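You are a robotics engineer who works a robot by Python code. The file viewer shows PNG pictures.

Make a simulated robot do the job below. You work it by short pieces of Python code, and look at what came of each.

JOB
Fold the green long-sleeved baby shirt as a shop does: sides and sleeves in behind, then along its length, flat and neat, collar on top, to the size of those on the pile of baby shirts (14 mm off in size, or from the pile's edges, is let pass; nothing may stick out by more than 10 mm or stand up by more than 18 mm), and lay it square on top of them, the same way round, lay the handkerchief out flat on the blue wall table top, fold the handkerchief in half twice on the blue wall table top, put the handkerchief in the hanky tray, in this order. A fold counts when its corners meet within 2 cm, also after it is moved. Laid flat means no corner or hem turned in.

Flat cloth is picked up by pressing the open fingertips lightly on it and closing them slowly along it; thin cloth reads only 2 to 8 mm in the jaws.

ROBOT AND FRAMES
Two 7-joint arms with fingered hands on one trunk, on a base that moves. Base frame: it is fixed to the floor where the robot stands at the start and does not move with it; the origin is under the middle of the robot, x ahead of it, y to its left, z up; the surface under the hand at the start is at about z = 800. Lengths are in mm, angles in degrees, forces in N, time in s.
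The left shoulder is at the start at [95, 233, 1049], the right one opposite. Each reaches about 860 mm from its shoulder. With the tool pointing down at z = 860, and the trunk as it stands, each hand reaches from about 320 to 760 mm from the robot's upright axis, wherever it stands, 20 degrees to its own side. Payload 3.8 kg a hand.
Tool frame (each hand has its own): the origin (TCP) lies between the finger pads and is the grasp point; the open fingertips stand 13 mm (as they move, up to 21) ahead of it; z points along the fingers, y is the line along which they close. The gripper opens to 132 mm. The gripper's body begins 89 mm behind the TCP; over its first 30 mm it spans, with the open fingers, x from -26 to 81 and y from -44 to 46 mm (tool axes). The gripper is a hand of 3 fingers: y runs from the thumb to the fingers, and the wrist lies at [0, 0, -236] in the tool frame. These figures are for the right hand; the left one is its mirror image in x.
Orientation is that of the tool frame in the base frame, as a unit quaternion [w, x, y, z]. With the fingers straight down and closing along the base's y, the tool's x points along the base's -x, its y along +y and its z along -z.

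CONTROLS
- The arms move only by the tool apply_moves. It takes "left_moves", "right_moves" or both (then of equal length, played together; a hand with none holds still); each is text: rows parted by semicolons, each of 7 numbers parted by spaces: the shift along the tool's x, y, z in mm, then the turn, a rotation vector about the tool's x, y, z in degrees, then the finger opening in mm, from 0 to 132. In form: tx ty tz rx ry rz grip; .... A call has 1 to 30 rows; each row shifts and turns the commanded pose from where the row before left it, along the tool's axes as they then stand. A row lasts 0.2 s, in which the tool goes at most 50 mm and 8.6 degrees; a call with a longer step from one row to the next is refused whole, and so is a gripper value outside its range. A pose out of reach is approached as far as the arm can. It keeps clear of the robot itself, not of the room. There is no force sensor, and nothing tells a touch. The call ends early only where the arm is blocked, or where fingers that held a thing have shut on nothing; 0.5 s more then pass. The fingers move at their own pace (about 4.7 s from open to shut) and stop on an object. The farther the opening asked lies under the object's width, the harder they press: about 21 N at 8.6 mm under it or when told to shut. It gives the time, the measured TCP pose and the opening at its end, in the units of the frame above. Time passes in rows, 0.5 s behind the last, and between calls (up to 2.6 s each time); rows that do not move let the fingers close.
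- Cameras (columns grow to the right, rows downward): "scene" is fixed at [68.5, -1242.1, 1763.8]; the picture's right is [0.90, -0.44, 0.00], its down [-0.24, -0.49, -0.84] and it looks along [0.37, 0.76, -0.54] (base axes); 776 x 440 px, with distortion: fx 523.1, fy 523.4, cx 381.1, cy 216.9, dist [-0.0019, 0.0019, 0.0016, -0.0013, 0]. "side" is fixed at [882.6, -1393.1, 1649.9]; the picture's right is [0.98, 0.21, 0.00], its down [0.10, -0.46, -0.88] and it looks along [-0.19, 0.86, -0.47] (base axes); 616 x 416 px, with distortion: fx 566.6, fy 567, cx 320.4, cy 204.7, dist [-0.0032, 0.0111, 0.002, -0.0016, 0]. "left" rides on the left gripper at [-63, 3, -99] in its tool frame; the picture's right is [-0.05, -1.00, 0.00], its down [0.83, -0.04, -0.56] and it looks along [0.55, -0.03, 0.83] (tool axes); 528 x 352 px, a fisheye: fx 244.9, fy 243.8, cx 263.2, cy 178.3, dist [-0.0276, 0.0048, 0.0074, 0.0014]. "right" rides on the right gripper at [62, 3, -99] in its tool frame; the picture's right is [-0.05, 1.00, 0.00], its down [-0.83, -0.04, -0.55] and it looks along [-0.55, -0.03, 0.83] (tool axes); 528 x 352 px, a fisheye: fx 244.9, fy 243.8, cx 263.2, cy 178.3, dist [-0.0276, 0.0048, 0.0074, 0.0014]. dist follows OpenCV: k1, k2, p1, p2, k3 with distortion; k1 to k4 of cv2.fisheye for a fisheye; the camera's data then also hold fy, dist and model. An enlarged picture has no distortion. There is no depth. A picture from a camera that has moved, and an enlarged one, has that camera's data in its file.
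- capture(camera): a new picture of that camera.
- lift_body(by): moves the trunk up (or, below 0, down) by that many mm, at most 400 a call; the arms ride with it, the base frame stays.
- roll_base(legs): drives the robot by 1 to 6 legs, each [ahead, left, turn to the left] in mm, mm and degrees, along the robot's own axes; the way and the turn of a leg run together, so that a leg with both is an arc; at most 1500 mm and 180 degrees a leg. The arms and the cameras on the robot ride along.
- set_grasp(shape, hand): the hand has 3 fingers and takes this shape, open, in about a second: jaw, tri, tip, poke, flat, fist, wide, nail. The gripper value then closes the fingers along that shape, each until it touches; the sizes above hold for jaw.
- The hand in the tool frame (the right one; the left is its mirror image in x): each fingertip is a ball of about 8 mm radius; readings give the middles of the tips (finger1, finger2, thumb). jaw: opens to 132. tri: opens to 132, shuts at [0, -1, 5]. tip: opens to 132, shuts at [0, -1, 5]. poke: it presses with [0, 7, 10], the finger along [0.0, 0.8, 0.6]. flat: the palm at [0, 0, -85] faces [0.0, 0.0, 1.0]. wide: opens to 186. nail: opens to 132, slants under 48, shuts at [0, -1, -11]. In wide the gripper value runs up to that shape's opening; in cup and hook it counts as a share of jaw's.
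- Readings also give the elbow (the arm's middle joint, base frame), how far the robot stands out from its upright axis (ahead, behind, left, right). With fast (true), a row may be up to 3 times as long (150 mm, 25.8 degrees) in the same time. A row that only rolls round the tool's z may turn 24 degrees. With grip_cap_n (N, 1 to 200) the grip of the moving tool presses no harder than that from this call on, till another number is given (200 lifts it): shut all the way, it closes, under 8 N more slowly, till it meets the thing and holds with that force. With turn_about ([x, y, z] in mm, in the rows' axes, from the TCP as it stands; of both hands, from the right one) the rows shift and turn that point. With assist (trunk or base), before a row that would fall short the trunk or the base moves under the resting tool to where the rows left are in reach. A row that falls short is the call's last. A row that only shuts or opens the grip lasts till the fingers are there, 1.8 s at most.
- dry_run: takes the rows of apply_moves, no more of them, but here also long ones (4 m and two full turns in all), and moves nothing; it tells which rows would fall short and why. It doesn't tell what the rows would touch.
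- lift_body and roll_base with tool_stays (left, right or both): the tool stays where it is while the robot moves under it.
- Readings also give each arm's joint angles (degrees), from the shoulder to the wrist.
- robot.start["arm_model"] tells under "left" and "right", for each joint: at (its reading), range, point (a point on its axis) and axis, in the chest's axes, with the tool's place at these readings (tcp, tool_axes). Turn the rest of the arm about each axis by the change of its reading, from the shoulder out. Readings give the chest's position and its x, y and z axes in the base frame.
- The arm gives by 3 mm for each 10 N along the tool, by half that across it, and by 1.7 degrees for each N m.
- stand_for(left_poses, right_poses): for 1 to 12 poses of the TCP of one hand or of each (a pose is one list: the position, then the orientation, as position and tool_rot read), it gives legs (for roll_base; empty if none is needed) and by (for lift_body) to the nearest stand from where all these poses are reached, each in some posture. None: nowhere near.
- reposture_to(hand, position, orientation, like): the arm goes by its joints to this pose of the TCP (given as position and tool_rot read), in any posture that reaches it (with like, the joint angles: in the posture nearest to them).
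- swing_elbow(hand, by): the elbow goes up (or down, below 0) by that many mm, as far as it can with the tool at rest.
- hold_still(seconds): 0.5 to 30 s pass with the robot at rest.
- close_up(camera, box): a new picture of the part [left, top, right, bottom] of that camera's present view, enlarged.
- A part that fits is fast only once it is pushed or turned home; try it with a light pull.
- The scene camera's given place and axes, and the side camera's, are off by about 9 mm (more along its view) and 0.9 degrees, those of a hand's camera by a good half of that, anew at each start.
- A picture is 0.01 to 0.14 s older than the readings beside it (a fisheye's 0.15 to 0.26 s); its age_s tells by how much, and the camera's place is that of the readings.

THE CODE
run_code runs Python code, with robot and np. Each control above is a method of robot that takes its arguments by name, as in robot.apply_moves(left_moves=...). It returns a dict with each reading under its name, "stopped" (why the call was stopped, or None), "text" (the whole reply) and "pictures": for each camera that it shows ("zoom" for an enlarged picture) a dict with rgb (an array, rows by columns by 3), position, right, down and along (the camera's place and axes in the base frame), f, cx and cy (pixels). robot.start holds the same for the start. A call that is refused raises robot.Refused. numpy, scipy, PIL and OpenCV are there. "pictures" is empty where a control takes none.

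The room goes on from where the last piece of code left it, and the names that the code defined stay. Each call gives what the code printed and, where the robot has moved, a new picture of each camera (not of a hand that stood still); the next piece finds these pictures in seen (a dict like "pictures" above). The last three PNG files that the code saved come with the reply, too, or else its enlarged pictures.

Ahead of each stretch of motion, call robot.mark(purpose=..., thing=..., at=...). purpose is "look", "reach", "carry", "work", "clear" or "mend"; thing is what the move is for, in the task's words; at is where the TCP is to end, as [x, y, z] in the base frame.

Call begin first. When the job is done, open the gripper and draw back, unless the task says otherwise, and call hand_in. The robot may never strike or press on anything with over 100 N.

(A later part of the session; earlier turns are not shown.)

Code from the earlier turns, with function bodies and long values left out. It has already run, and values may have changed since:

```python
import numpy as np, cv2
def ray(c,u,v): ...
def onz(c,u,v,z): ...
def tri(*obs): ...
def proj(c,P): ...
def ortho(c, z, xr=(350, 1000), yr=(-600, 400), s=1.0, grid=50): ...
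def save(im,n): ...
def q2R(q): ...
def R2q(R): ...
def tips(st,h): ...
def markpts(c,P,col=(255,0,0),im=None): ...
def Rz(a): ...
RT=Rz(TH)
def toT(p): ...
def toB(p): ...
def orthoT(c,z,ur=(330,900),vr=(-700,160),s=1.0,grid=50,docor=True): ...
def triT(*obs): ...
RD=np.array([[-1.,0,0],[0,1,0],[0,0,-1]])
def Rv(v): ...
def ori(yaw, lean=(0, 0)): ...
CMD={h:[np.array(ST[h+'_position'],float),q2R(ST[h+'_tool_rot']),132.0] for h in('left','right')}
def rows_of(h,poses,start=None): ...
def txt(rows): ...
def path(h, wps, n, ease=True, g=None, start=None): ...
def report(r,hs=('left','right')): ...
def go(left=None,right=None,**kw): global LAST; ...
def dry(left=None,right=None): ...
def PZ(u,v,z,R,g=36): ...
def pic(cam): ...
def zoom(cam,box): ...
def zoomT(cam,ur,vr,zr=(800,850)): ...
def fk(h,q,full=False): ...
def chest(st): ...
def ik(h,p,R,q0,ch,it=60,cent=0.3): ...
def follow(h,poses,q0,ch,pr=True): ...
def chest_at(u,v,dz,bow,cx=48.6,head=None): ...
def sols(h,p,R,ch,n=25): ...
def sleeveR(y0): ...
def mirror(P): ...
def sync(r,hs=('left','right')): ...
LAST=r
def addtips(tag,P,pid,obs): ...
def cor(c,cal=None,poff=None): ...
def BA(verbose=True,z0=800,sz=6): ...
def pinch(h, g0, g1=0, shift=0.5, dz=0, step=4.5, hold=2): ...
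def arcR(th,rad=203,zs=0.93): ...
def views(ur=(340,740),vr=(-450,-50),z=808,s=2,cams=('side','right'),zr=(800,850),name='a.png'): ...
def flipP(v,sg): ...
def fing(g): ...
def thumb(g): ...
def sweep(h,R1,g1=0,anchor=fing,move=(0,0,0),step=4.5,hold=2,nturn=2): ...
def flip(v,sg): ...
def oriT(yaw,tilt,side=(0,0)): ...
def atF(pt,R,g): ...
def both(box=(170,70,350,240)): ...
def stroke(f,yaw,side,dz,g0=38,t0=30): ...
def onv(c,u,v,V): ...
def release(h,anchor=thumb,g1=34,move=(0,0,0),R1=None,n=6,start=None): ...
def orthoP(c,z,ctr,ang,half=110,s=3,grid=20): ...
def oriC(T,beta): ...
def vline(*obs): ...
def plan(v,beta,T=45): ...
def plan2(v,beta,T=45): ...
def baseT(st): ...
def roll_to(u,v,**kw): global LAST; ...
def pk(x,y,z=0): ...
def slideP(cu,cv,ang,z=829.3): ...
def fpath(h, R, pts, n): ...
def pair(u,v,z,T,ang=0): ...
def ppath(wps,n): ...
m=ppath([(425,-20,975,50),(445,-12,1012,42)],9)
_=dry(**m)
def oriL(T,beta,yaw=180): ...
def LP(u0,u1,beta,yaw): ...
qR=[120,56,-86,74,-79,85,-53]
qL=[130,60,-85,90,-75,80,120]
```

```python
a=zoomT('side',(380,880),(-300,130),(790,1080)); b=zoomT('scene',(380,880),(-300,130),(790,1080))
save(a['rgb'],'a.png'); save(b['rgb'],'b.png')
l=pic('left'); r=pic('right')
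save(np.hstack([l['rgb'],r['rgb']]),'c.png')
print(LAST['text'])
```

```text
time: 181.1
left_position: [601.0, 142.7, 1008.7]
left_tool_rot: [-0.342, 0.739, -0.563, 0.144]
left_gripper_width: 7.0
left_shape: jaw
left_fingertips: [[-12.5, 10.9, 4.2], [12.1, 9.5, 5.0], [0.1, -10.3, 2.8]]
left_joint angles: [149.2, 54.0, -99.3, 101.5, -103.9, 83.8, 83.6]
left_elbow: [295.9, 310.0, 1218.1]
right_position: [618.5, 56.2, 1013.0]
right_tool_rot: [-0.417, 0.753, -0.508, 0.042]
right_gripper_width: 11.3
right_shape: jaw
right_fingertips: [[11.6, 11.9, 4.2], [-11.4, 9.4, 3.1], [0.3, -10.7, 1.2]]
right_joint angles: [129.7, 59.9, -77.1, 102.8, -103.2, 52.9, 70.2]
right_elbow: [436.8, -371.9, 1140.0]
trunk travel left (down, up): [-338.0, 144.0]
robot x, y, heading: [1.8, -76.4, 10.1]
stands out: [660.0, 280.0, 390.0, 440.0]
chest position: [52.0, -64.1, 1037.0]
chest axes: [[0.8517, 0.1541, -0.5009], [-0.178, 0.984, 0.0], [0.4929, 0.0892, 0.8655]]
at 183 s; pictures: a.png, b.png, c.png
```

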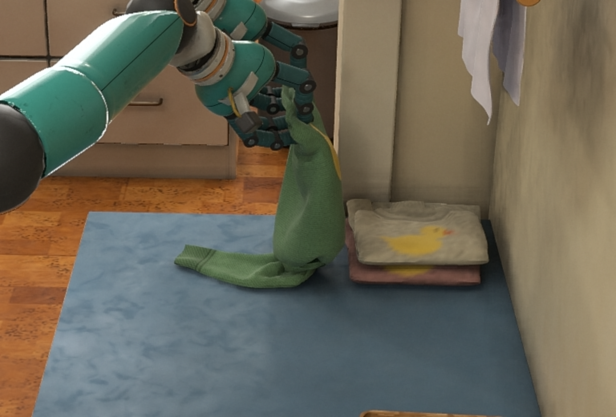

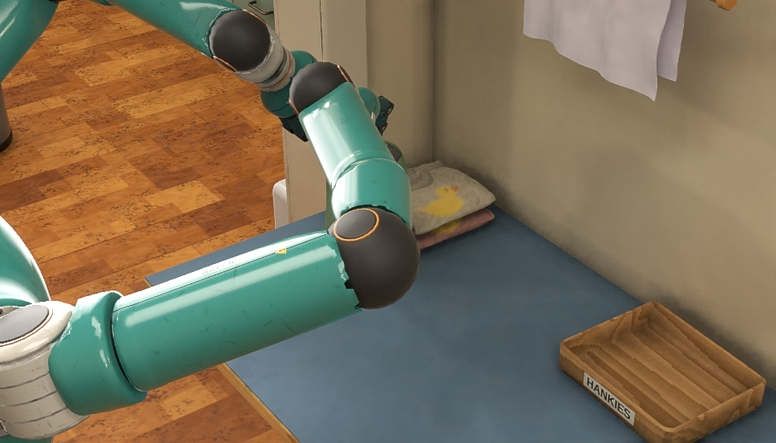

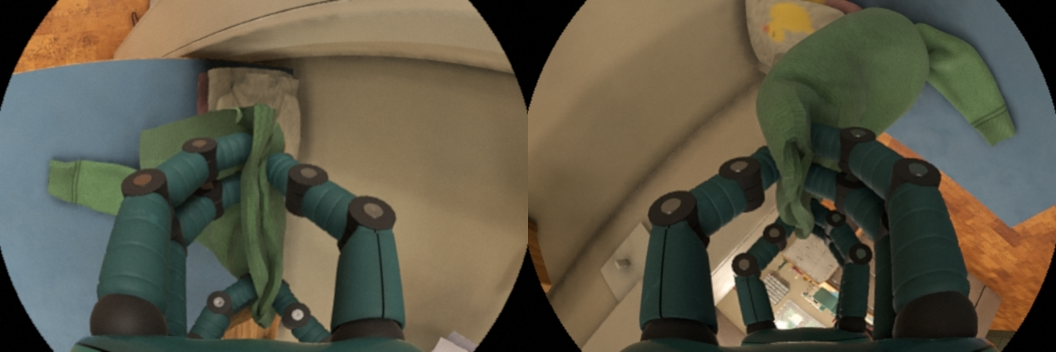

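```python
def pair2(u,v,z,T,ang=0,db=0):
    d=Rz(np.radians(ang))@np.array([2.4,-88.3,4.6])/2; c=np.array([u,v,z]); Y=Rz(np.radians(ang))
    return (c-d,Y@oriC(T,13+db)),(c+d,Y@oriC(T,29+db))
def ppath2(wps,n):
    P=[pair2(*w) for w in wps]; return dict(left=path('left',[p[0] for p in P],n),right=path('right',[p[1] for p in P],n))
ch=chest(LAST)
for name,wps in [('A',[(560,-70,1020,25,35,-8),(490,-150,985,15,75,-18),(468,-250,900,20,90,-24),(465,-330,835,30,90,-24)]),
                 ('B',[(560,-70,1020,25,35,-8),(490,-150,985,25,70,-18),(468,-250,900,35,80,-24),(465,-330,835,40,80,-24)])]:
    P=ppath2(wps,20)
    print(name)
    for h in('left','right'):
        print(h); follow(h,P[h][1::2],LAST[h+'_joint angles'],ch)
```

```text
A
left
[ 602.8   20.7 1012.4] [145.0, 52.0, -91.0, 99.0, -103.0, 92.0, 86.0] err 0.0 margin 23 elbow [ 360.9  241.8 1201.4]
[ 570.5   -2.4 1016.8] [149.0, 46.0, -92.0, 93.0, -91.0, 97.0, 97.0] err 0.0 margin 18 elbow [ 359.5  208.  1218. ]
[ 535.6  -32.6 1017.7] [152.0, 40.0, -94.0, 86.0, -78.0, 99.0, 108.0] err 0.0 margin 16 elbow [ 355.9  172.3 1230.3]
[ 498.8  -66.2 1012.4] [154.0, 36.0, -94.0, 85.0, -72.0, 100.0, 126.0] err 0.0 margin 15 elbow [ 352.5  149.2 1235.8]
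[ 463.7 -104.3  997.9] [155.0, 32.0, -93.0, 85.0, -67.0, 97.0, 144.0] err 0.0 margin 15 elbow [ 349.3  124.  1237.4]
[ 444.7 -150.   977.7] [157.0, 25.0, -97.0, 81.0, -62.0, 92.0, 158.0] err 0.0 margin 13 elbow [ 340.8   83.6 1237.4]
[ 432.9 -205.3  936.5] [158.0, 11.0, -103.0, 71.0, -58.0, 90.0, 165.0] err 0.0 margin 7 elbow [ 320.2   10.2 1219.4]
[ 422.2 -261.7  889.3] [156.0, -6.0, -108.0, 51.0, -56.0, 93.0, 166.0] err 0.0 margin 6 elbow [ 290.3  -65.9 1164.1]
[ 420.2 -310.3  850. ] [146.0, -20.0, -105.0, 21.0, -66.0, 104.0, 158.0] err 58.5 margin 3 elbow [ 267.9 -106.4 1087.6]
[ 420.9 -331.2  832.7] [145.0, -18.0, -103.0, 21.0, -69.0, 105.0, 159.0] err 103.9 margin 5 elbow [ 276.8 -100.  1088. ]
right
[ 613.8  -66.4 1016.9] [127.0, 60.0, -72.0, 100.0, -95.0, 56.0, 58.0] err 0.0 margin 43 elbow [ 361.7 -451.6 1129.9]
[ 601.9  -84.6 1021.5] [125.0, 60.0, -67.0, 91.0, -79.0, 65.0, 35.0] err 0.0 margin 45 elbow [ 362.9 -452.1 1124.7]
[ 586.2 -105.6 1022.3] [126.0, 58.0, -66.0, 81.0, -66.0, 78.0, 15.0] err 0.0 margin 37 elbow [ 368.2 -439.2 1128.6]
[ 564.5 -124.3 1015.6] [129.0, 58.0, -70.0, 79.0, -61.0, 84.0, -1.0] err 0.0 margin 31 elbow [ 365.3 -438.9 1138.4]
[ 541.6 -144.3  999.3] [131.0, 59.0, -76.0, 81.0, -58.0, 88.0, -14.0] err 0.0 margin 27 elbow [ 360.8 -441.1 1148.5]
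[ 528.9 -174.5  975.7] [131.0, 63.0, -80.0, 85.0, -57.0, 88.0, -27.0] err 0.0 margin 27 elbow [ 351.4 -459.  1148.3]
[ 518.2 -219.1  931.1] [125.0, 71.0, -80.0, 93.0, -59.0, 83.0, -37.0] err 0.0 margin 32 elbow [ 327.7 -504.3 1127.1]
[ 509.7 -266.3  887.1] [117.0, 80.0, -79.0, 98.0, -59.0, 77.0, -49.0] err 0.0 margin 38 elbow [ 297.5 -543.2 1105.1]
[ 508.6 -309.5  852.1] [109.0, 85.0, -78.0, 96.0, -55.0, 73.0, -61.0] err 0.0 margin 42 elbow [ 271.3 -568.1 1087.4]
[ 509.1 -328.8  837.3] [105.0, 86.0, -77.0, 94.0, -53.0, 72.0, -67.0] err 0.0 margin 43 elbow [ 262.6 -575.3 1079.9]
B
left
[ 604.    21.7 1012.3] [145.0, 52.0, -91.0, 99.0, -103.0, 92.0, 86.0] err 0.0 margin 23 elbow [ 360.9  242.9 1200.8]
[ 573.8    0.2 1016.7] [148.0, 47.0, -92.0, 94.0, -92.0, 96.0, 96.0] err 0.0 margin 19 elbow [ 359.8  210.9 1216.6]
[ 539.8  -28.8 1017.7] [152.0, 41.0, -94.0, 87.0, -80.0, 99.0, 106.0] err 0.0 margin 16 elbow [ 356.3  176.2 1229.3]
[ 502.8  -62.3 1013.1] [154.0, 36.0, -94.0, 86.0, -74.0, 100.0, 123.0] err 0.0 margin 15 elbow [ 351.   144.9 1237.7]
[ 465.4 -101.7  998. ] [156.0, 29.0, -95.0, 85.0, -69.0, 100.0, 141.0] err 0.0 margin 14 elbow [ 343.7  105.5 1241. ]
[ 445.2 -147.6  976.7] [158.0, 19.0, -99.0, 78.0, -65.0, 98.0, 153.0] err 0.0 margin 12 elbow [ 330.6   51.  1235.2]
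[ 433.1 -199.9  935.8] [158.0, 4.0, -103.0, 65.0, -63.0, 99.0, 156.0] err 0.0 margin 12 elbow [ 307.3  -24.  1202.1]
[ 422.7 -253.9  889.3] [153.0, -15.0, -107.0, 40.0, -66.0, 105.0, 153.0] err 0.0 margin 8 elbow [ 270.4  -96.4 1126.4]
[ 420.7 -302.3  850. ] [143.0, -23.0, -100.0, 9.0, -85.0, 111.0, 142.0] err 115.6 margin 0 elbow [ 258.8 -114.3 1067.2]
[ 421.3 -323.5  832.7] [141.0, -23.0, -99.0, 9.0, -86.0, 111.0, 143.0] err 140.3 margin 0 elbow [ 260.4 -113.5 1063.1]
right
[ 614.6  -65.4 1016.8] [127.0, 60.0, -72.0, 100.0, -96.0, 56.0, 58.0] err 0.0 margin 43 elbow [ 362.2 -450.7 1129.8]
[ 603.7  -82.1 1021.3] [125.0, 60.0, -67.0, 92.0, -80.0, 64.0, 36.0] err 0.0 margin 45 elbow [ 363.5 -451.1 1124.4]
[ 588.2 -103.  1022.3] [126.0, 58.0, -66.0, 82.0, -67.0, 76.0, 17.0] err 0.0 margin 39 elbow [ 367.9 -440.8 1127.2]
[ 565.3 -124.4 1015.9] [126.0, 61.0, -67.0, 83.0, -63.0, 80.0, 2.0] err 0.0 margin 35 elbow [ 360.5 -454.8 1128.1]
[ 539.5 -148.6  998.1] [125.0, 65.0, -68.0, 88.0, -60.0, 81.0, -11.0] err 0.0 margin 34 elbow [ 348.9 -475.5 1126.3]
[ 527.3 -182.5  972.8] [121.0, 71.0, -69.0, 94.0, -58.0, 79.0, -23.0] err 0.0 margin 36 elbow [ 329.4 -506.6 1115.7]
[ 517.5 -227.1  929.9] [112.0, 80.0, -68.0, 100.0, -57.0, 72.0, -35.0] err 0.0 margin 43 elbow [ 292.7 -549.8 1094.8]
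[ 509.3 -273.8  887.5] [102.0, 88.0, -67.0, 102.0, -53.0, 66.0, -49.0] err 0.0 margin 42 elbow [ 256.2 -579.4 1080.5]
[ 508.2 -317.2  852.4] [94.0, 91.0, -67.0, 99.0, -48.0, 64.0, -62.0] err 0.0 margin 45 elbow [ 234.5 -593.2 1071.6]
[ 508.7 -336.5  837.3] [91.0, 92.0, -67.0, 97.0, -45.0, 63.0, -67.0] err 0.0 margin 47 elbow [ 228.2 -597.  1067.2]
at 183 s; pictures: none, as the robot has not moved
```

```python
c0,C0=chest(LAST); b,hd=baseT(LAST)
def ch_for(u,v):
    return c0+toB([u-b[0],v-b[1],0]),C0
ch=ch_for(20,-242)
qs={}
for h in('left','right'):
    q=LAST[h+'_joint angles']
    for t in np.linspace(0.2,1,5):
        q,e,m,el=ik(h,CMD[h][0],CMD[h][1],q,ch_for(b[0]+(20-b[0])*t,b[1]+(-242-b[1])*t))
    print(h,np.round(q),e,m); qs[h]=q
for name,wps in [('A',[(560,-60,1025,25,35,-8),(490,-110,1005,12,80,-18),(468,-230,920,15,90,-24),(465,-330,835,28,90,-24)])]:
    P=ppath2(wps,20)
    print(name)
    for h in('left','right'):
        print(h); follow(h,P[h][1::2],qs[h],ch)
```

```text
left [ 133.   84.  -81.  118. -111.   88.   69.] 2.3437142008433856e-13 25.52351710189238
right [ 132.   33.  -72.   89. -114.   63.   82.] 6.701740245802964e-13 38.02944033469174
A
left
[ 601.6   20.8 1013.1] [136.0, 81.0, -82.0, 118.0, -106.0, 92.0, 75.0] err 0.0 margin 23 elbow [ 318.1  221.  1164.6]
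[ 566.8   -0.9 1020.2] [144.0, 76.0, -87.0, 115.0, -94.0, 99.0, 89.0] err 0.0 margin 16 elbow [ 329.   194.7 1191.6]
[ 529.7  -27.5 1022.7] [150.0, 71.0, -91.0, 111.0, -81.0, 103.0, 105.0] err 0.0 margin 12 elbow [ 336.3  169.4 1213.2]
[ 489.4  -52.5 1018.7] [151.0, 70.0, -90.0, 114.0, -73.0, 103.0, 127.0] err 0.0 margin 12 elbow [ 336.7  161.8 1220.7]
[ 455.4  -81.9 1009.3] [152.0, 68.0, -89.0, 117.0, -67.0, 100.0, 149.0] err 0.0 margin 15 elbow [ 339.1  152.5 1226.6]
[ 441.6 -128.9  991. ] [155.0, 61.0, -94.0, 117.0, -64.0, 93.0, 165.0] err 0.0 margin 7 elbow [ 349.9  115.5 1242.1]
[ 429.5 -197.5  943.5] [168.0, 43.0, -112.0, 115.0, -59.0, 74.0, 172.0] err 9.4 margin 0 elbow [ 334.1   13.  1294.1]
[ 420.5 -260.2  894.9] [170.0, 22.0, -121.0, 106.0, -49.0, 65.0, 172.0] err 32.5 margin 0 elbow [ 324.9 -103.8 1283.9]
[ 419.9 -310.5  851.9] [170.0, 5.0, -124.0, 91.0, -43.0, 68.0, 172.0] err 3.6 margin 0 elbow [ 302.7 -188.7 1249.2]
[ 420.9 -331.2  832.7] [166.0, -1.0, -123.0, 83.0, -44.0, 73.0, 172.0] err 1.8 margin 0 elbow [ 305.2 -213.5 1219.5]
right
[ 613.   -66.8 1017.7] [131.0, 34.0, -70.0, 87.0, -106.0, 63.0, 71.0] err 0.0 margin 39 elbow [ 430.6 -475.6 1127.7]
[ 599.5  -83.8 1025.1] [130.0, 35.0, -65.0, 80.0, -90.0, 68.0, 48.0] err 0.0 margin 40 elbow [ 430.8 -482.  1126.2]
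[ 582.2  -97.8 1027.1] [132.0, 33.0, -63.0, 69.0, -75.0, 78.0, 25.0] err 0.0 margin 37 elbow [ 429.4 -467.1 1132. ]
[ 557.4 -103.4 1022.1] [135.0, 30.0, -67.0, 64.0, -68.0, 85.0, 7.0] err 0.0 margin 30 elbow [ 424.4 -447.9 1146.3]
[ 536.5 -111.  1011.6] [139.0, 27.0, -74.0, 59.0, -60.0, 91.0, -10.0] err 0.0 margin 24 elbow [ 416.4 -425.1 1161.8]
[ 528.4 -143.5  987.7] [138.0, 33.0, -78.0, 69.0, -59.0, 89.0, -16.0] err 0.0 margin 26 elbow [ 420.1 -459.5 1161. ]
[ 516.  -208.5  938.4] [132.0, 46.0, -78.0, 89.0, -64.0, 81.0, -18.0] err 0.0 margin 34 elbow [ 419.6 -541.2 1139.4]
[ 508.1 -263.7  893.5] [123.0, 58.0, -77.0, 102.0, -67.0, 74.0, -22.0] err 0.0 margin 41 elbow [ 402.3 -613.2 1107.7]
[ 508.2 -309.6  854.4] [113.0, 68.0, -75.0, 107.0, -67.0, 67.0, -30.0] err 0.0 margin 37 elbow [ 374.8 -666.9 1077.5]
[ 509.1 -328.8  837.3] [109.0, 71.0, -74.0, 108.0, -67.0, 64.0, -35.0] err 0.0 margin 36 elbow [ 361.2 -685.6 1065. ]
at 183 s; pictures: none, as the robot has not moved
```

```python
def pair2(u,v,z,T,ang=0,db=0,lag=0):
    d=Rz(np.radians(ang))@np.array([2.4,-88.3,4.6])/2; c=np.array([u,v,z]); Y=Rz(np.radians(ang-lag))
    return (c-d,Y@oriC(T,13+db)),(c+d,Y@oriC(T,29+db))
wps=[(560,-55,1025,25,35,-6,8),(490,-110,1005,12,80,-12,22),(470,-230,915,15,90,-16,27),(468,-330,835,28,90,-16,27)]
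P=ppath2(wps,20)
for h in('left','right'):
    print(h); follow(h,P[h][1::2],qs[h],ch)
for h in('left','right'):
    p,R,_=P[h][-1]; print(h,toT(p),'wrist',toT(p+R@[0,0,-236]),'fing',toT(p+R@fing(8)),'knuckle',toT(p+R@[0,48,-45]))
```

```text
left
[ 601.3   22.3 1013.4] [136.0, 82.0, -82.0, 118.0, -106.0, 92.0, 74.0] err 0.0 margin 23 elbow [ 316.4  223.1 1163.6]
[ 565.7    2.4 1020.5] [143.0, 77.0, -86.0, 115.0, -94.0, 99.0, 85.0] err 0.0 margin 16 elbow [ 325.3  200.4 1188.6]
[ 526.6  -24.6 1022.6] [149.0, 73.0, -89.0, 112.0, -82.0, 102.0, 98.0] err 0.0 margin 13 elbow [ 332.6  176.8 1209.7]
[ 482.4  -54.8 1017.1] [150.0, 71.0, -88.0, 115.0, -72.0, 103.0, 117.0] err 0.0 margin 12 elbow [ 336.   165.3 1217.9]
[ 449.5  -93.  1005.8] [150.0, 67.0, -87.0, 116.0, -65.0, 100.0, 135.0] err 0.0 margin 15 elbow [ 346.   148.1 1221.5]
[ 438.8 -146.3  979.4] [150.0, 58.0, -89.0, 116.0, -65.0, 94.0, 146.0] err 0.0 margin 20 elbow [ 367.5  103.7 1226.2]
[ 429.  -208.8  930.4] [150.0, 45.0, -93.0, 114.0, -69.0, 87.0, 157.0] err 0.0 margin 15 elbow [ 389.    35.2 1224.3]
[ 422.8 -265.2  886.5] [152.0, 30.0, -99.0, 107.0, -71.0, 83.0, 164.0] err 0.0 margin 8 elbow [ 392.8  -50.9 1218. ]
[ 422.9 -311.9  848.9] [152.0, 15.0, -103.0, 95.0, -70.0, 84.0, 164.0] err 0.0 margin 8 elbow [ 380.6 -129.9 1197.1]
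[ 423.8 -331.2  832.7] [152.0, 9.0, -105.0, 89.0, -70.0, 84.0, 164.0] err 0.0 margin 8 elbow [ 371.8 -160.9 1182.4]
right
[ 613.1  -65.4 1018.1] [131.0, 34.0, -70.0, 87.0, -107.0, 63.0, 73.0] err 0.0 margin 39 elbow [ 430.4 -473.3 1128.3]
[ 599.1  -80.1 1025.5] [131.0, 35.0, -65.0, 81.0, -91.0, 68.0, 53.0] err 0.0 margin 39 elbow [ 430.6 -478.7 1127.4]
[ 579.3  -94.2 1026.8] [132.0, 33.0, -63.0, 72.0, -78.0, 77.0, 35.0] err 0.0 margin 38 elbow [ 429.6 -469.9 1131.3]
[ 549.8 -102.7 1019.1] [134.0, 32.0, -66.0, 68.0, -69.0, 84.0, 21.0] err 0.0 margin 31 elbow [ 426.2 -457.  1142.2]
[ 533.1 -119.6 1005.3] [137.0, 30.0, -73.0, 64.0, -61.0, 89.0, 7.0] err 0.0 margin 26 elbow [ 422.2 -447.7 1152.8]
[ 524.9 -165.3  969.5] [133.0, 41.0, -75.0, 80.0, -62.0, 83.0, 8.0] err 0.0 margin 32 elbow [ 424.9 -508.  1140.8]
[ 515.3 -222.   922.8] [127.0, 51.0, -76.0, 95.0, -66.0, 77.0, 6.0] err 0.0 margin 38 elbow [ 416.5 -571.9 1119.6]
[ 510.5 -270.1  884.1] [119.0, 62.0, -75.0, 106.0, -70.0, 69.0, 3.0] err 0.0 margin 38 elbow [ 393.3 -635.5 1092.5]
[ 511.2 -311.4  851.2] [110.0, 71.0, -73.0, 111.0, -72.0, 62.0, -4.0] err 0.0 margin 33 elbow [ 363.  -682.8 1069.6]
[ 512.1 -328.8  837.3] [106.0, 74.0, -72.0, 112.0, -72.0, 59.0, -8.0] err 0.0 margin 32 elbow [ 348.5 -699.9 1060.3]
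left [ 423.8 -331.2  832.7] wrist [ 362.6 -424.2 1040.8] fing [ 420.2 -338.9  822.5] knuckle [ 392.9 -386.7  849.8]
right [ 512.1 -328.8  837.3] wrist [ 510.4 -449.1 1040.3] fing [ 507.3 -335.9  827.2] knuckle [ 492.6 -389.5  853.5]
at 183 s; pictures: none, as the robot has not moved
```

```python
robot.mark(purpose='mend',thing='green baby shirt',at=[float(x) for x in toB([468,-330,835])])
r=roll_to(20,-242,tool_stays='both')
P=ppath2(wps,20)
d=dry(**P)
if 'every row' in d['text']:
    go(**P)
    cs=views(ur=(330,760),vr=(-450,100),z=815,s=1.5,cams=('side','scene'))
```

```text
stopped None base (array([  24. , -241.8]), 10.1)
left T [ 616.1   26.1 1008.8] err [0. 0. 0.] rot err 0.0 w 7.0 tips [[-12.5, 10.9, 4.2], [12.1, 9.5, 5.0], [0.1, -10.3, 2.8]] tipz [1000.6  996.8 1013.6] q [148.6, 83.8, -100.9, 118.7, -108.2, 80.3, 71.8]
right T [ 617.1  -61.8 1013.8] err [0. 0. 0.] rot err 0.0 w 11.3 tips [[11.6, 11.9, 4.2], [-11.4, 9.4, 3.1], [0.3, -10.7, 1.2]] tipz [ 998.9 1009.6 1020.1] q [135.7, 33.7, -77.7, 88.8, -111.2, 59.1, 84.0]
every row is in reach
left fingertips at the last pose, as now bent (base frame): [[465.0, -252.0, 824.0], [488.0, -257.0, 825.0], [481.0, -238.0, 836.0]]
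right fingertips at the last pose, as now bent (base frame): [[573.0, -239.0, 826.0], [550.0, -233.0, 831.0], [567.0, -219.0, 841.0]]
t 191.3
left T [ 424.9 -331.6  833.7] err [ 1.1 -0.4  1. ] rot err 0.3 w 6.7 tips [[-11.1, 10.3, 4.0], [12.1, 9.5, 5.0], [0.1, -10.3, 2.8]] tipz [824.9 825.4 836. ] q [149.3, 9.9, -103.2, 89.3, -71.8, 86.3, 164.3]
right T [ 512.3 -329.9  837. ] err [ 0.2 -1.1 -0.3] rot err 0.3 w 10.1 tips [[11.9, 11.9, 4.6], [-11.7, 11.3, 4.2], [0.2, -10.2, 2.3]] tipz [825.1 830.4 839.8] q [98.5, 71.4, -62.5, 111.8, -75.6, 63.8, -7.0]
at 191 s; pictures: scene, right, left, side, a.png
```

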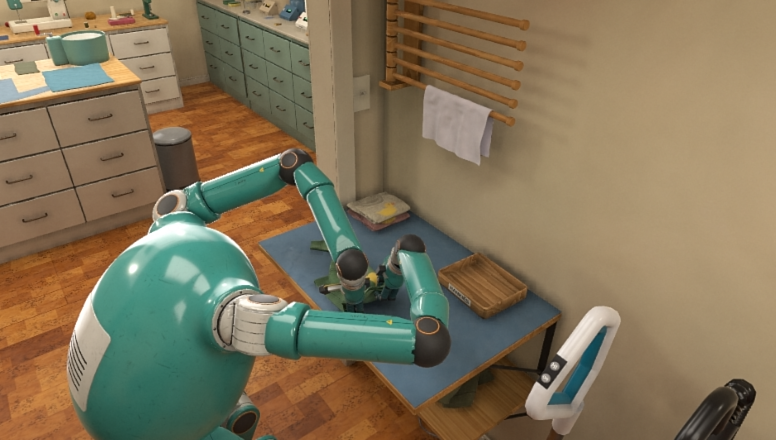

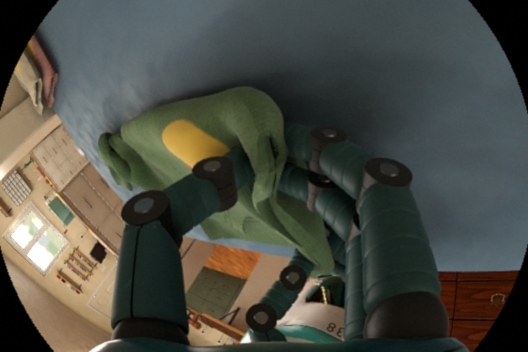

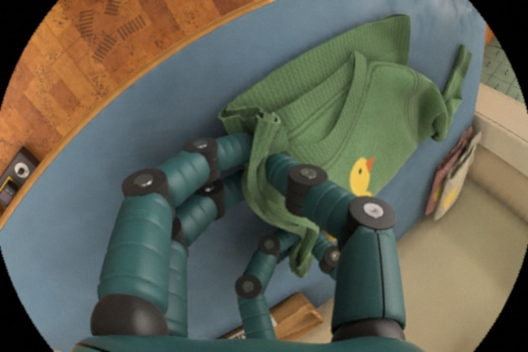

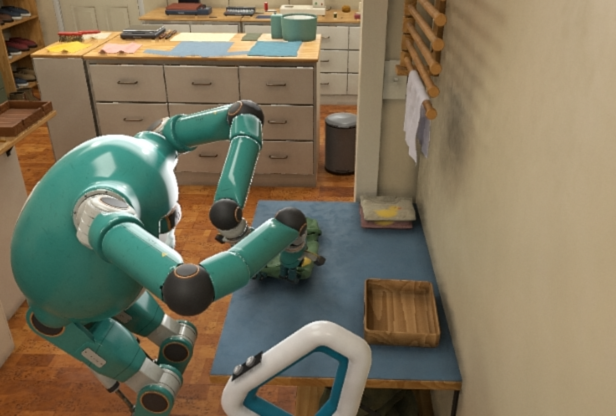

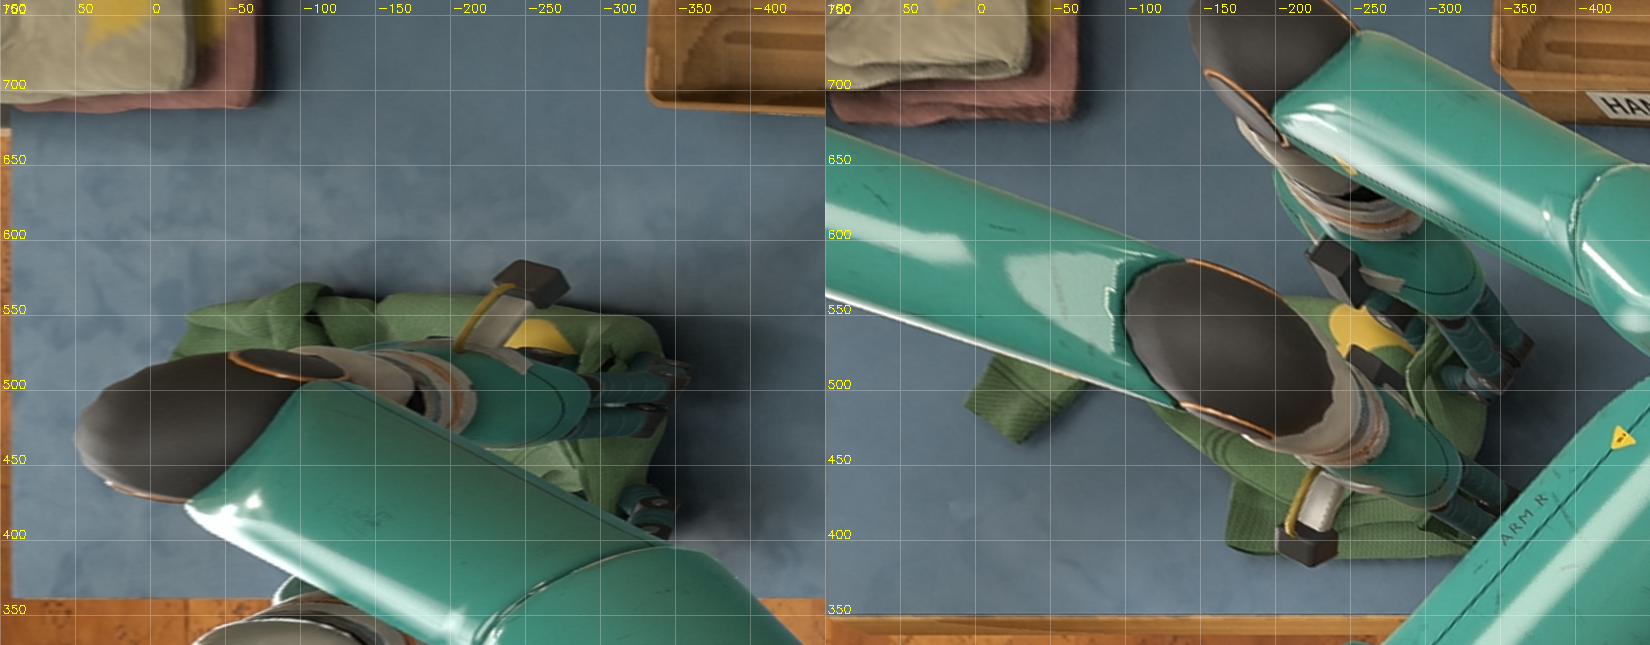

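```python
a=zoom('left',[200,0,500,220]); b=zoom('right',[80,60,360,280])
save(a['rgb'],'a.png'); save(b['rgb'],'b.png')
save(orthoT(a,812,(340,640),(-400,50),2),'c.png')
```

```text
at 192 s; pictures: a.png, b.png, c.png
```

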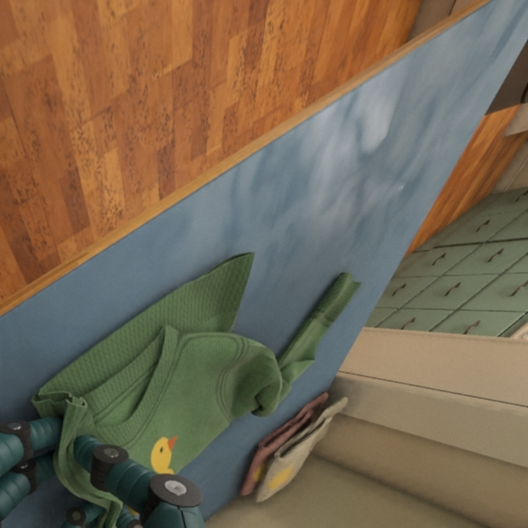

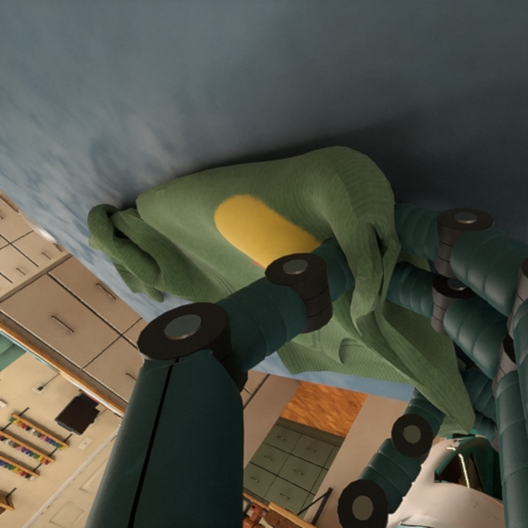

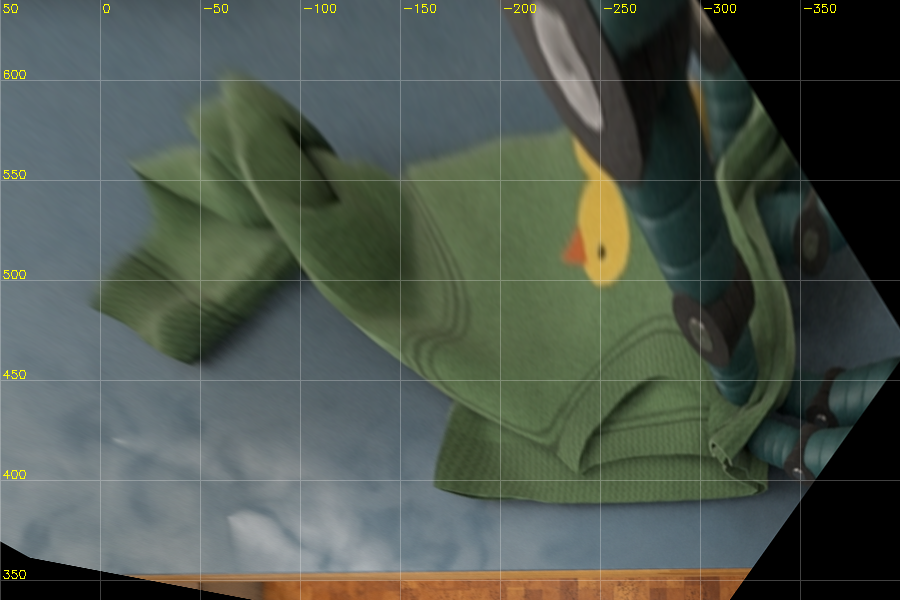

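```python
robot.mark(purpose='mend',thing='green baby shirt',at=[float(x) for x in toB([440,-200,930])])
relL=release('left',anchor=thumb,g1=36,move=(0,-8,12),R1=pair2(0,0,0,16,90,-16,27)[0][1],n=5)
relR=release('right',anchor=thumb,g1=38,move=(0,-8,10),R1=pair2(0,0,0,16,90,-16,27)[1][1],n=5)
pl=toT(relL[-1][0]); pr_=toT(relR[-1][0]); print(pl,pr_)
upL=path('left',[(pl+[0,-8,50],relL[-1][1]),([445,-260,935],ori(120,(-8,0))),([450,-160,930],ori(90,(-5,5)))],14,g=40,start=relL[-1])
upR=path('right',[(pr_+[0,-10,55],relR[-1][1]),([500,-365,935],ori(125,(0,-15))),([460,-335,935],ori(90,(-5,-12)))],14,g=40,start=relR[-1])
d=dry(left=relL+upL,right=relR+upR)
if 'every row' in d['text']:
    go(left=relL+upL,right=relR+upR)
    cs=views(ur=(340,640),vr=(-400,50),z=815,s=1.3,cams=('side','left','right'))
```

```text
[ 416.8 -352.9  842.8] [ 504.7 -351.4  845.1]
every row is in reach
left fingertips at the last pose, as now bent (base frame): [[461.0, -65.0, 925.0], [466.0, -88.0, 926.0], [482.0, -73.0, 928.0]]
right fingertips at the last pose, as now bent (base frame): [[505.0, -257.0, 927.0], [502.0, -234.0, 933.0], [524.0, -242.0, 934.0]]
t 195.8
left T [ 450.  -159.5  930.4] err [0.  0.5 0.4] rot err 0.2 w 39.4 tips [[-12.2, 28.0, 5.2], [12.2, 27.8, 5.0], [0.0, -28.8, 3.8]] tipz [921.7 924.1 929.1] q [137.7, 66.8, -83.8, 121.4, -71.2, 80.3, 84.3]
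right T [ 460.3 -334.8  935.2] err [0.3 0.2 0.2] rot err 0.4 w 40.1 tips [[11.9, 27.3, 4.5], [-11.9, 27.9, 5.1], [-0.2, -29.4, 3.8]] tipz [925.9 930.1 934.2] q [124.7, 70.4, -69.1, 121.1, -73.6, 82.6, 80.3]
at 196 s; pictures: scene, right, left, side, a.png
```

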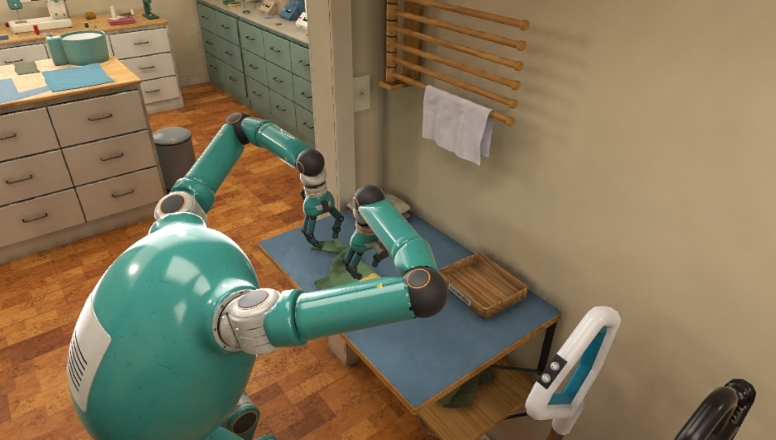

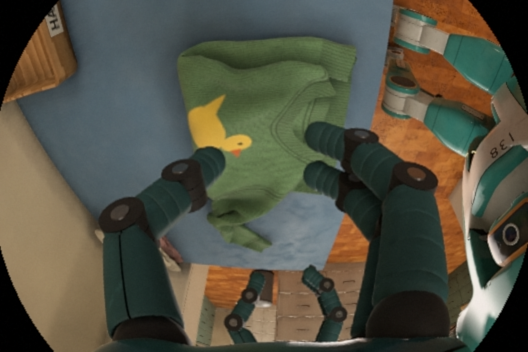

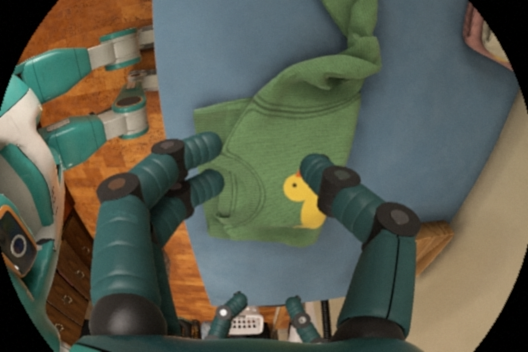

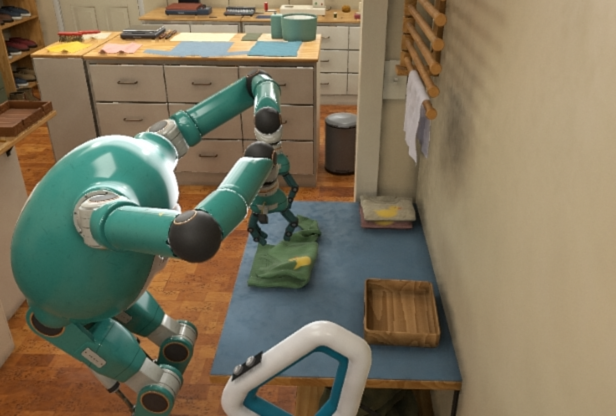

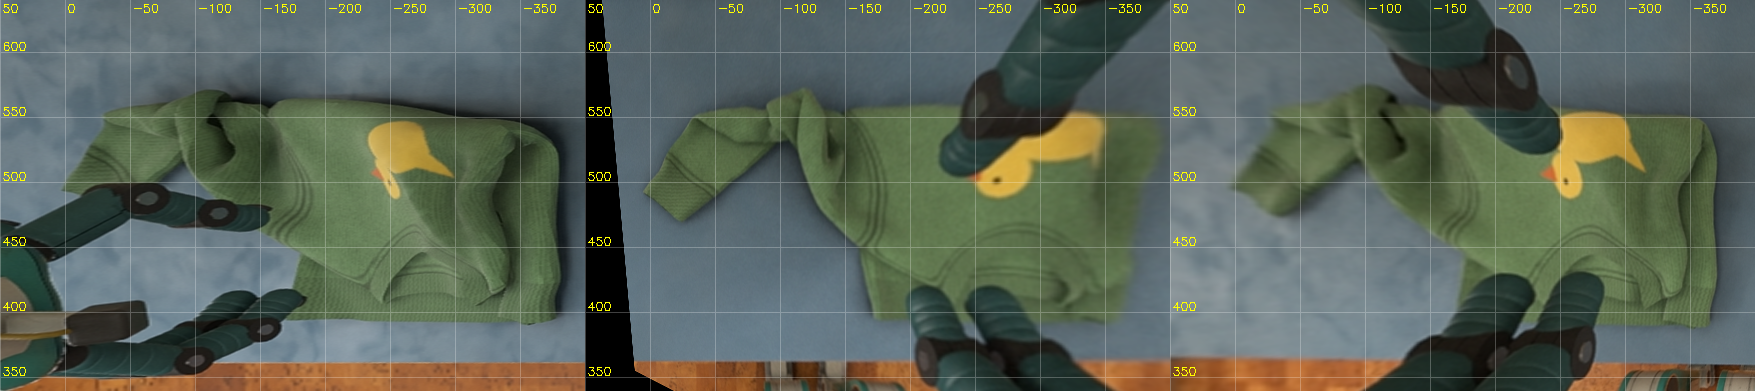

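```python
a=zoom('right',[165,25,375,215]); b=zoom('left',[180,30,390,250]); s_=zoomT('side',(370,600),(-390,0),(800,850))
save(a['rgb'],'a.png'); save(b['rgb'],'b.png'); save(s_['rgb'],'c.png')
```

```text
at 196 s; pictures: a.png, b.png, c.png
```

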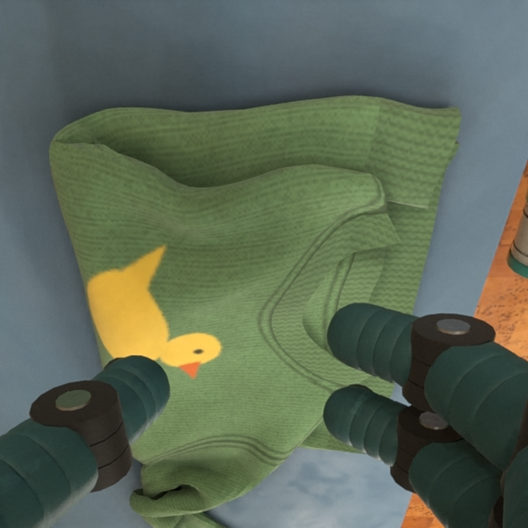

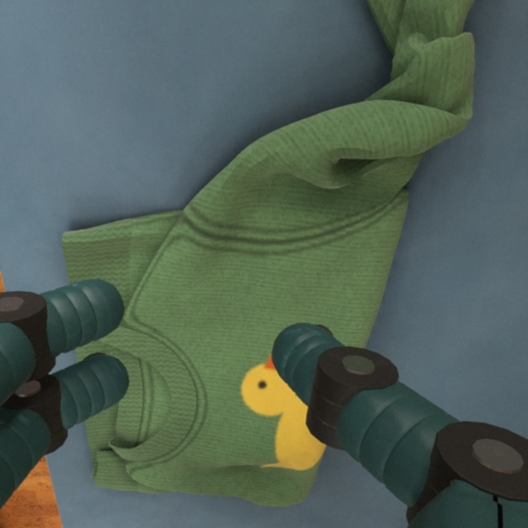

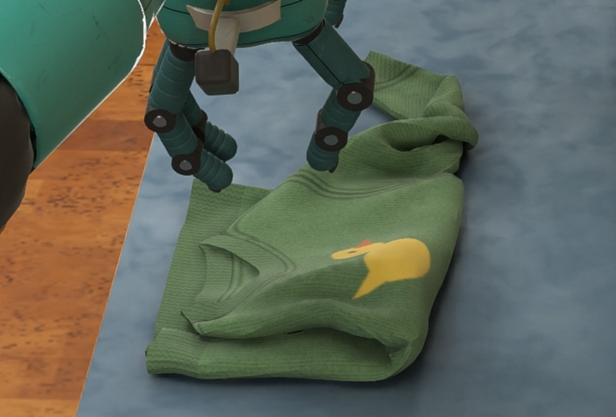

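```python
print('collar right tip',triT((a,400,243),(s_,180,312),(b,108,445)))
print('right shoulder corner',triT((a,384,205),(s_,193,327)))
print('collar left tip',triT((s_,200,243),(b,122,322)))
print('duck tail',triT((a,164,245),(s_,353,298),(b,260,466)))
print('duck eye',triT((a,198,351),(s_,352,253),(b,262,384)))
print('left seam end',triT((s_,297,170),(b,184,210)))
print('left armpit',triT((s_,458,177),(b,408,190)))
print('hem L',triT((s_,194,180),(b,63,233)))
print('hem R',triT((s_,146,352),(a,460,110)))
for px in [(380,180),(350,168),(300,163),(250,175),(200,186)]:
    print(px,[np.round(toT(onz(cor(a),*px,z))).tolist() for z in (825,835,845)])
for px in [(200,335),(240,335),(280,334),(310,328)]:
    print(px,[np.round(toT(onz(cor(s_),*px,z))).tolist() for z in (820,830,840)])
for px in [(215,180),(250,145),(320,110),(400,100),(470,120),(470,35),(350,165)]:
    print(px,[np.round(toT(onz(cor(b),*px,z))).tolist() for z in (810,825)])
```

```text
collar right tip (array([ 404.5, -316. ,  816.2]), [2.3, 1.8, 1.1])
right shoulder corner (array([ 413. , -330. ,  813.9]), [1.5, 1.5])
collar left tip (array([ 412.1, -229.4,  804.9]), [6.7, 6.7])
duck tail (array([ 505. , -323.2,  831.6]), [1.4, 1.2, 0.4])
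duck eye (array([ 499.8, -260.2,  821.8]), [1.3, 1.3, 0.5])
left seam end (array([ 454.9, -160. ,  816.4]), [3.7, 3.7])
left armpit (array([ 559.6, -151. ,  808.4]), [0.7, 0.7])
hem L (array([ 395.1, -172.8,  815.4]), [0.2, 0.2])
hem R (array([ 392.1, -365.4,  821. ]), [0.8, 0.8])
(380, 180) [[416.0, -344.0, 825.0], [418.0, -348.0, 835.0], [420.0, -351.0, 845.0]]
(350, 168) [[428.0, -349.0, 825.0], [429.0, -352.0, 835.0], [430.0, -356.0, 845.0]]
(300, 163) [[447.0, -351.0, 825.0], [447.0, -355.0, 835.0], [447.0, -358.0, 845.0]]
(250, 175) [[466.0, -348.0, 825.0], [465.0, -351.0, 835.0], [465.0, -355.0, 845.0]]
(200, 186) [[486.0, -344.0, 825.0], [484.0, -348.0, 835.0], [483.0, -351.0, 845.0]]
(200, 335) [[421.0, -347.0, 820.0], [423.0, -361.0, 830.0], [425.0, -375.0, 840.0]]
(240, 335) [[443.0, -346.0, 820.0], [445.0, -360.0, 830.0], [447.0, -374.0, 840.0]]
(280, 334) [[466.0, -344.0, 820.0], [468.0, -358.0, 830.0], [469.0, -372.0, 840.0]]
(310, 328) [[483.0, -337.0, 820.0], [484.0, -351.0, 830.0], [485.0, -366.0, 840.0]]
(215, 180) [[465.0, -149.0, 810.0], [464.0, -144.0, 825.0]]
(250, 145) [[480.0, -134.0, 810.0], [477.0, -130.0, 825.0]]
(320, 110) [[508.0, -119.0, 810.0], [503.0, -117.0, 825.0]]
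(400, 100) [[542.0, -114.0, 810.0], [535.0, -112.0, 825.0]]
(470, 120) [[576.0, -120.0, 810.0], [567.0, -118.0, 825.0]]
(470, 35) [[563.0, -91.0, 810.0], [555.0, -90.0, 825.0]]
(350, 165) [[527.0, -140.0, 810.0], [521.0, -137.0, 825.0]]
at 196 s; pictures: none, as the robot has not moved
```

```python
RR=ori(90,(-8,-3)); RL=ori(90,(0,0))
pR=toT(toB([399,-332,816.5])-RR@fing(46)); pL=np.array([492,-148,817.0])
dR=path('right',[(pR+[3,0,35],RR),(pR,RR)],8,g=46)
dL=path('left',[(pL+[-3,0,35],RL),(pL,RL)],8,g=44)
robot.mark(purpose='mend',thing='green baby shirt shoulders',at=[float(x) for x in toB(pR)])
go(left=dL,right=dR)
sR=sweep('right',ori(90,(-15,-3)),move=(4,0,4),nturn=11)
print([np.round(toT(p+R@thumb(g))).tolist() for p,R,g in sR])
sL=pinch('left',44,shift=0)
n=max(len(sR),len(sL)); sR+= [sR[-1]]*(n-len(sR)); sL+=[sL[-1]]*(n-len(sL))
upR=path('right',[(toT(sR[-1][0])+[12,0,35],ori(90,(-10,-3)))],4,start=sR[-1]); upL=path('left',[(toT(sL[-1][0])+[5,0,22],RL)],4,start=sL[-1])
go(left=sL+upL,right=sR+upR,grip_cap_n=14)
a=zoom('right',[165,45,375,235]); s_=zoomT('side',(370,600),(-390,0),(800,880))
save(a['rgb'],'a.png'); save(s_['rgb'],'b.png')
```

```text
t 197.9
left T [ 492.2 -148.7  818.1] err [ 0.2 -0.7  1.1] rot err 0.4 w 43.2 tips [[-12.3, 29.8, 5.2], [12.1, 30.3, 5.3], [-0.1, -31.1, 3.8]] tipz [812.8 812.9 814.3] q [126.9, 59.5, -92.1, 111.6, -80.0, 75.9, 78.1]
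right T [ 429.6 -332.6  826.1] err [ 0.3 -0.2  0.3] rot err 0.2 w 45.8 tips [[11.9, 30.4, 4.6], [-12.0, 30.8, 5.7], [-0.8, -31.7, 3.8]] tipz [816.6 816.7 826.9] q [119.1, 62.8, -79.7, 131.4, -92.7, 80.5, 95.3]
[[458.0, -332.0, 827.0], [454.0, -332.0, 827.0], [450.0, -332.0, 827.0], [446.0, -332.0, 827.0], [442.0, -332.0, 827.0], [438.0, -332.0, 827.0], [435.0, -332.0, 827.0], [431.0, -332.0, 827.0], [427.0, -332.0, 827.0], [423.0, -332.0, 826.0], [421.0, -332.0, 826.0], [421.0, -332.0, 826.0], [421.0, -332.0, 826.0]]
t 201.8
left T [ 496.9 -148.7  839.6] err [-0.1 -0.7  0.6] rot err 0.4 w 5.8 tips [[-12.2, 7.4, 3.8], [12.2, 6.9, 2.5], [-0.1, -7.1, 2.0]] tipz [835.7 837.2 837.6] q [128.6, 60.0, -90.7, 110.4, -77.6, 78.2, 76.7]
right T [ 424.8 -332.7  862.8] err [ 1.2 -0.4 -0.2] rot err 0.3 w 5.8 tips [[11.1, 9.5, 4.3], [-11.8, 8.3, 3.5], [-0.2, -8.0, 2.5]] tipz [856.3 858.5 861.8] q [123.3, 64.4, -76.9, 133.3, -88.6, 82.7, 96.7]
at 202 s; pictures: scene, right, left, side, a.png, b.png
```

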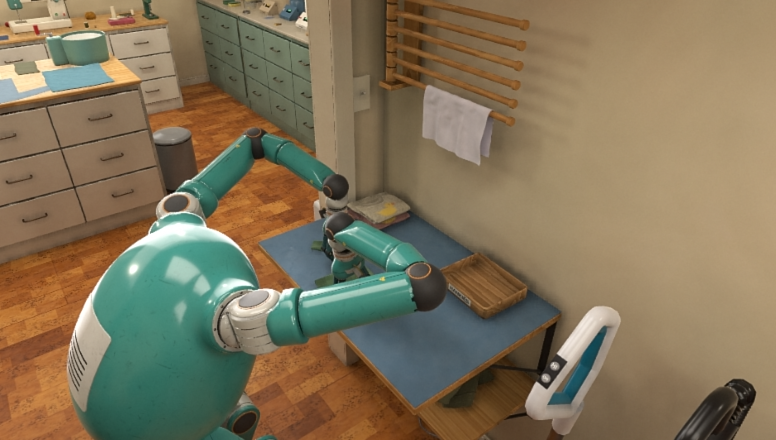

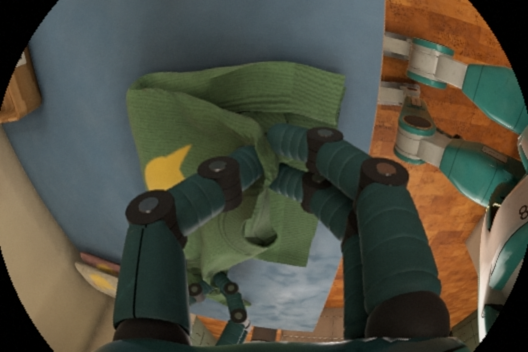

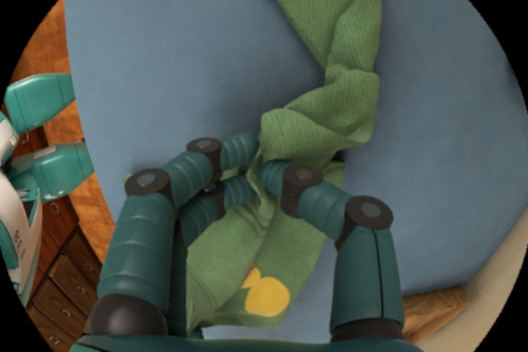

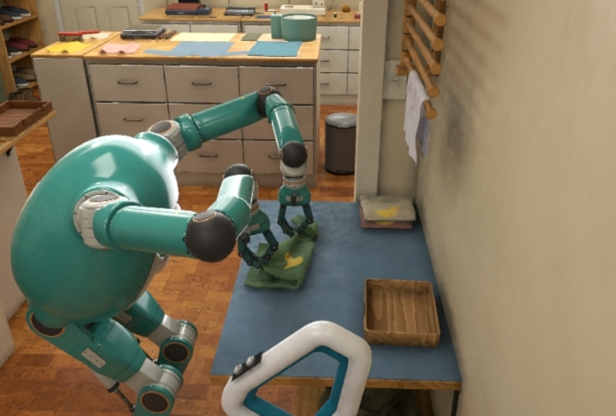

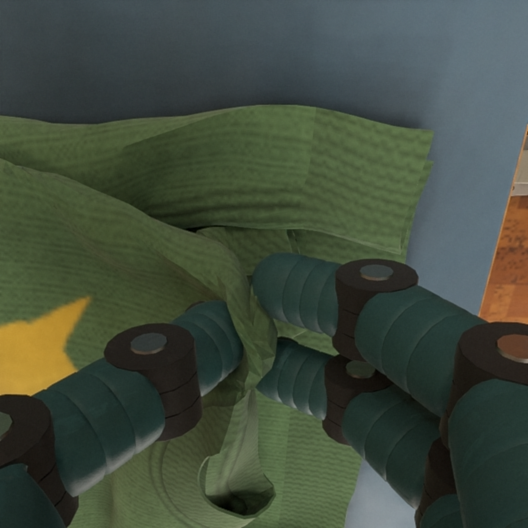

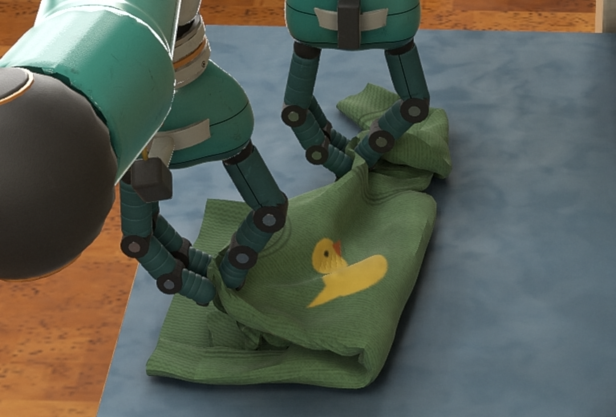

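```python
R0=ori(90,(0,0)); Rf=ori(90,(10,0))
fR=path('right',[([465,-332,912],ori(90,(-5,-3))),([555,-331,938],ori(90,(0,-3))),([645,-330,900],ori(90,(6,-3))),([700,-328,836],ori(90,(10,-3)))],16)
fL=path('left',[([520,-150,868],R0),([570,-152,885],R0),([622,-153,865],R0),([660,-154,828],Rf)],16)
d=dry(left=fL,right=fR)
if 'every row' in d['text']:
    robot.mark(purpose='mend',thing='green baby shirt',at=[float(x) for x in toB([700,-328,836])])
    go(left=fL,right=fR)
    cs=views(ur=(340,760),vr=(-420,50),z=812,s=1.3,cams=('side','left','right'))
```

```text
right hand would fall short: row 14, 15, 16 (row 14: the arm is stretched; short by 5.0 mm and 0.0 degrees; no clear posture reaches the last pose from here; it does with the base 100.0 mm ahead and 0.0 to the left; it does with the tool turned by [5.0, -29.0, -2.0] degrees about the base axes; with assist the robot looks for a place from which the rows are in reach)
left fingertips at the last pose, as now bent (base frame): [[666.0, -20.0, 825.0], [672.0, -43.0, 826.0], [683.0, -29.0, 825.0]]
right fingertips at the last pose, as now bent (base frame): [[742.0, -207.0, 833.0], [739.0, -183.0, 834.0], [757.0, -192.0, 833.0]]
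at 202 s; pictures: scene, side
```

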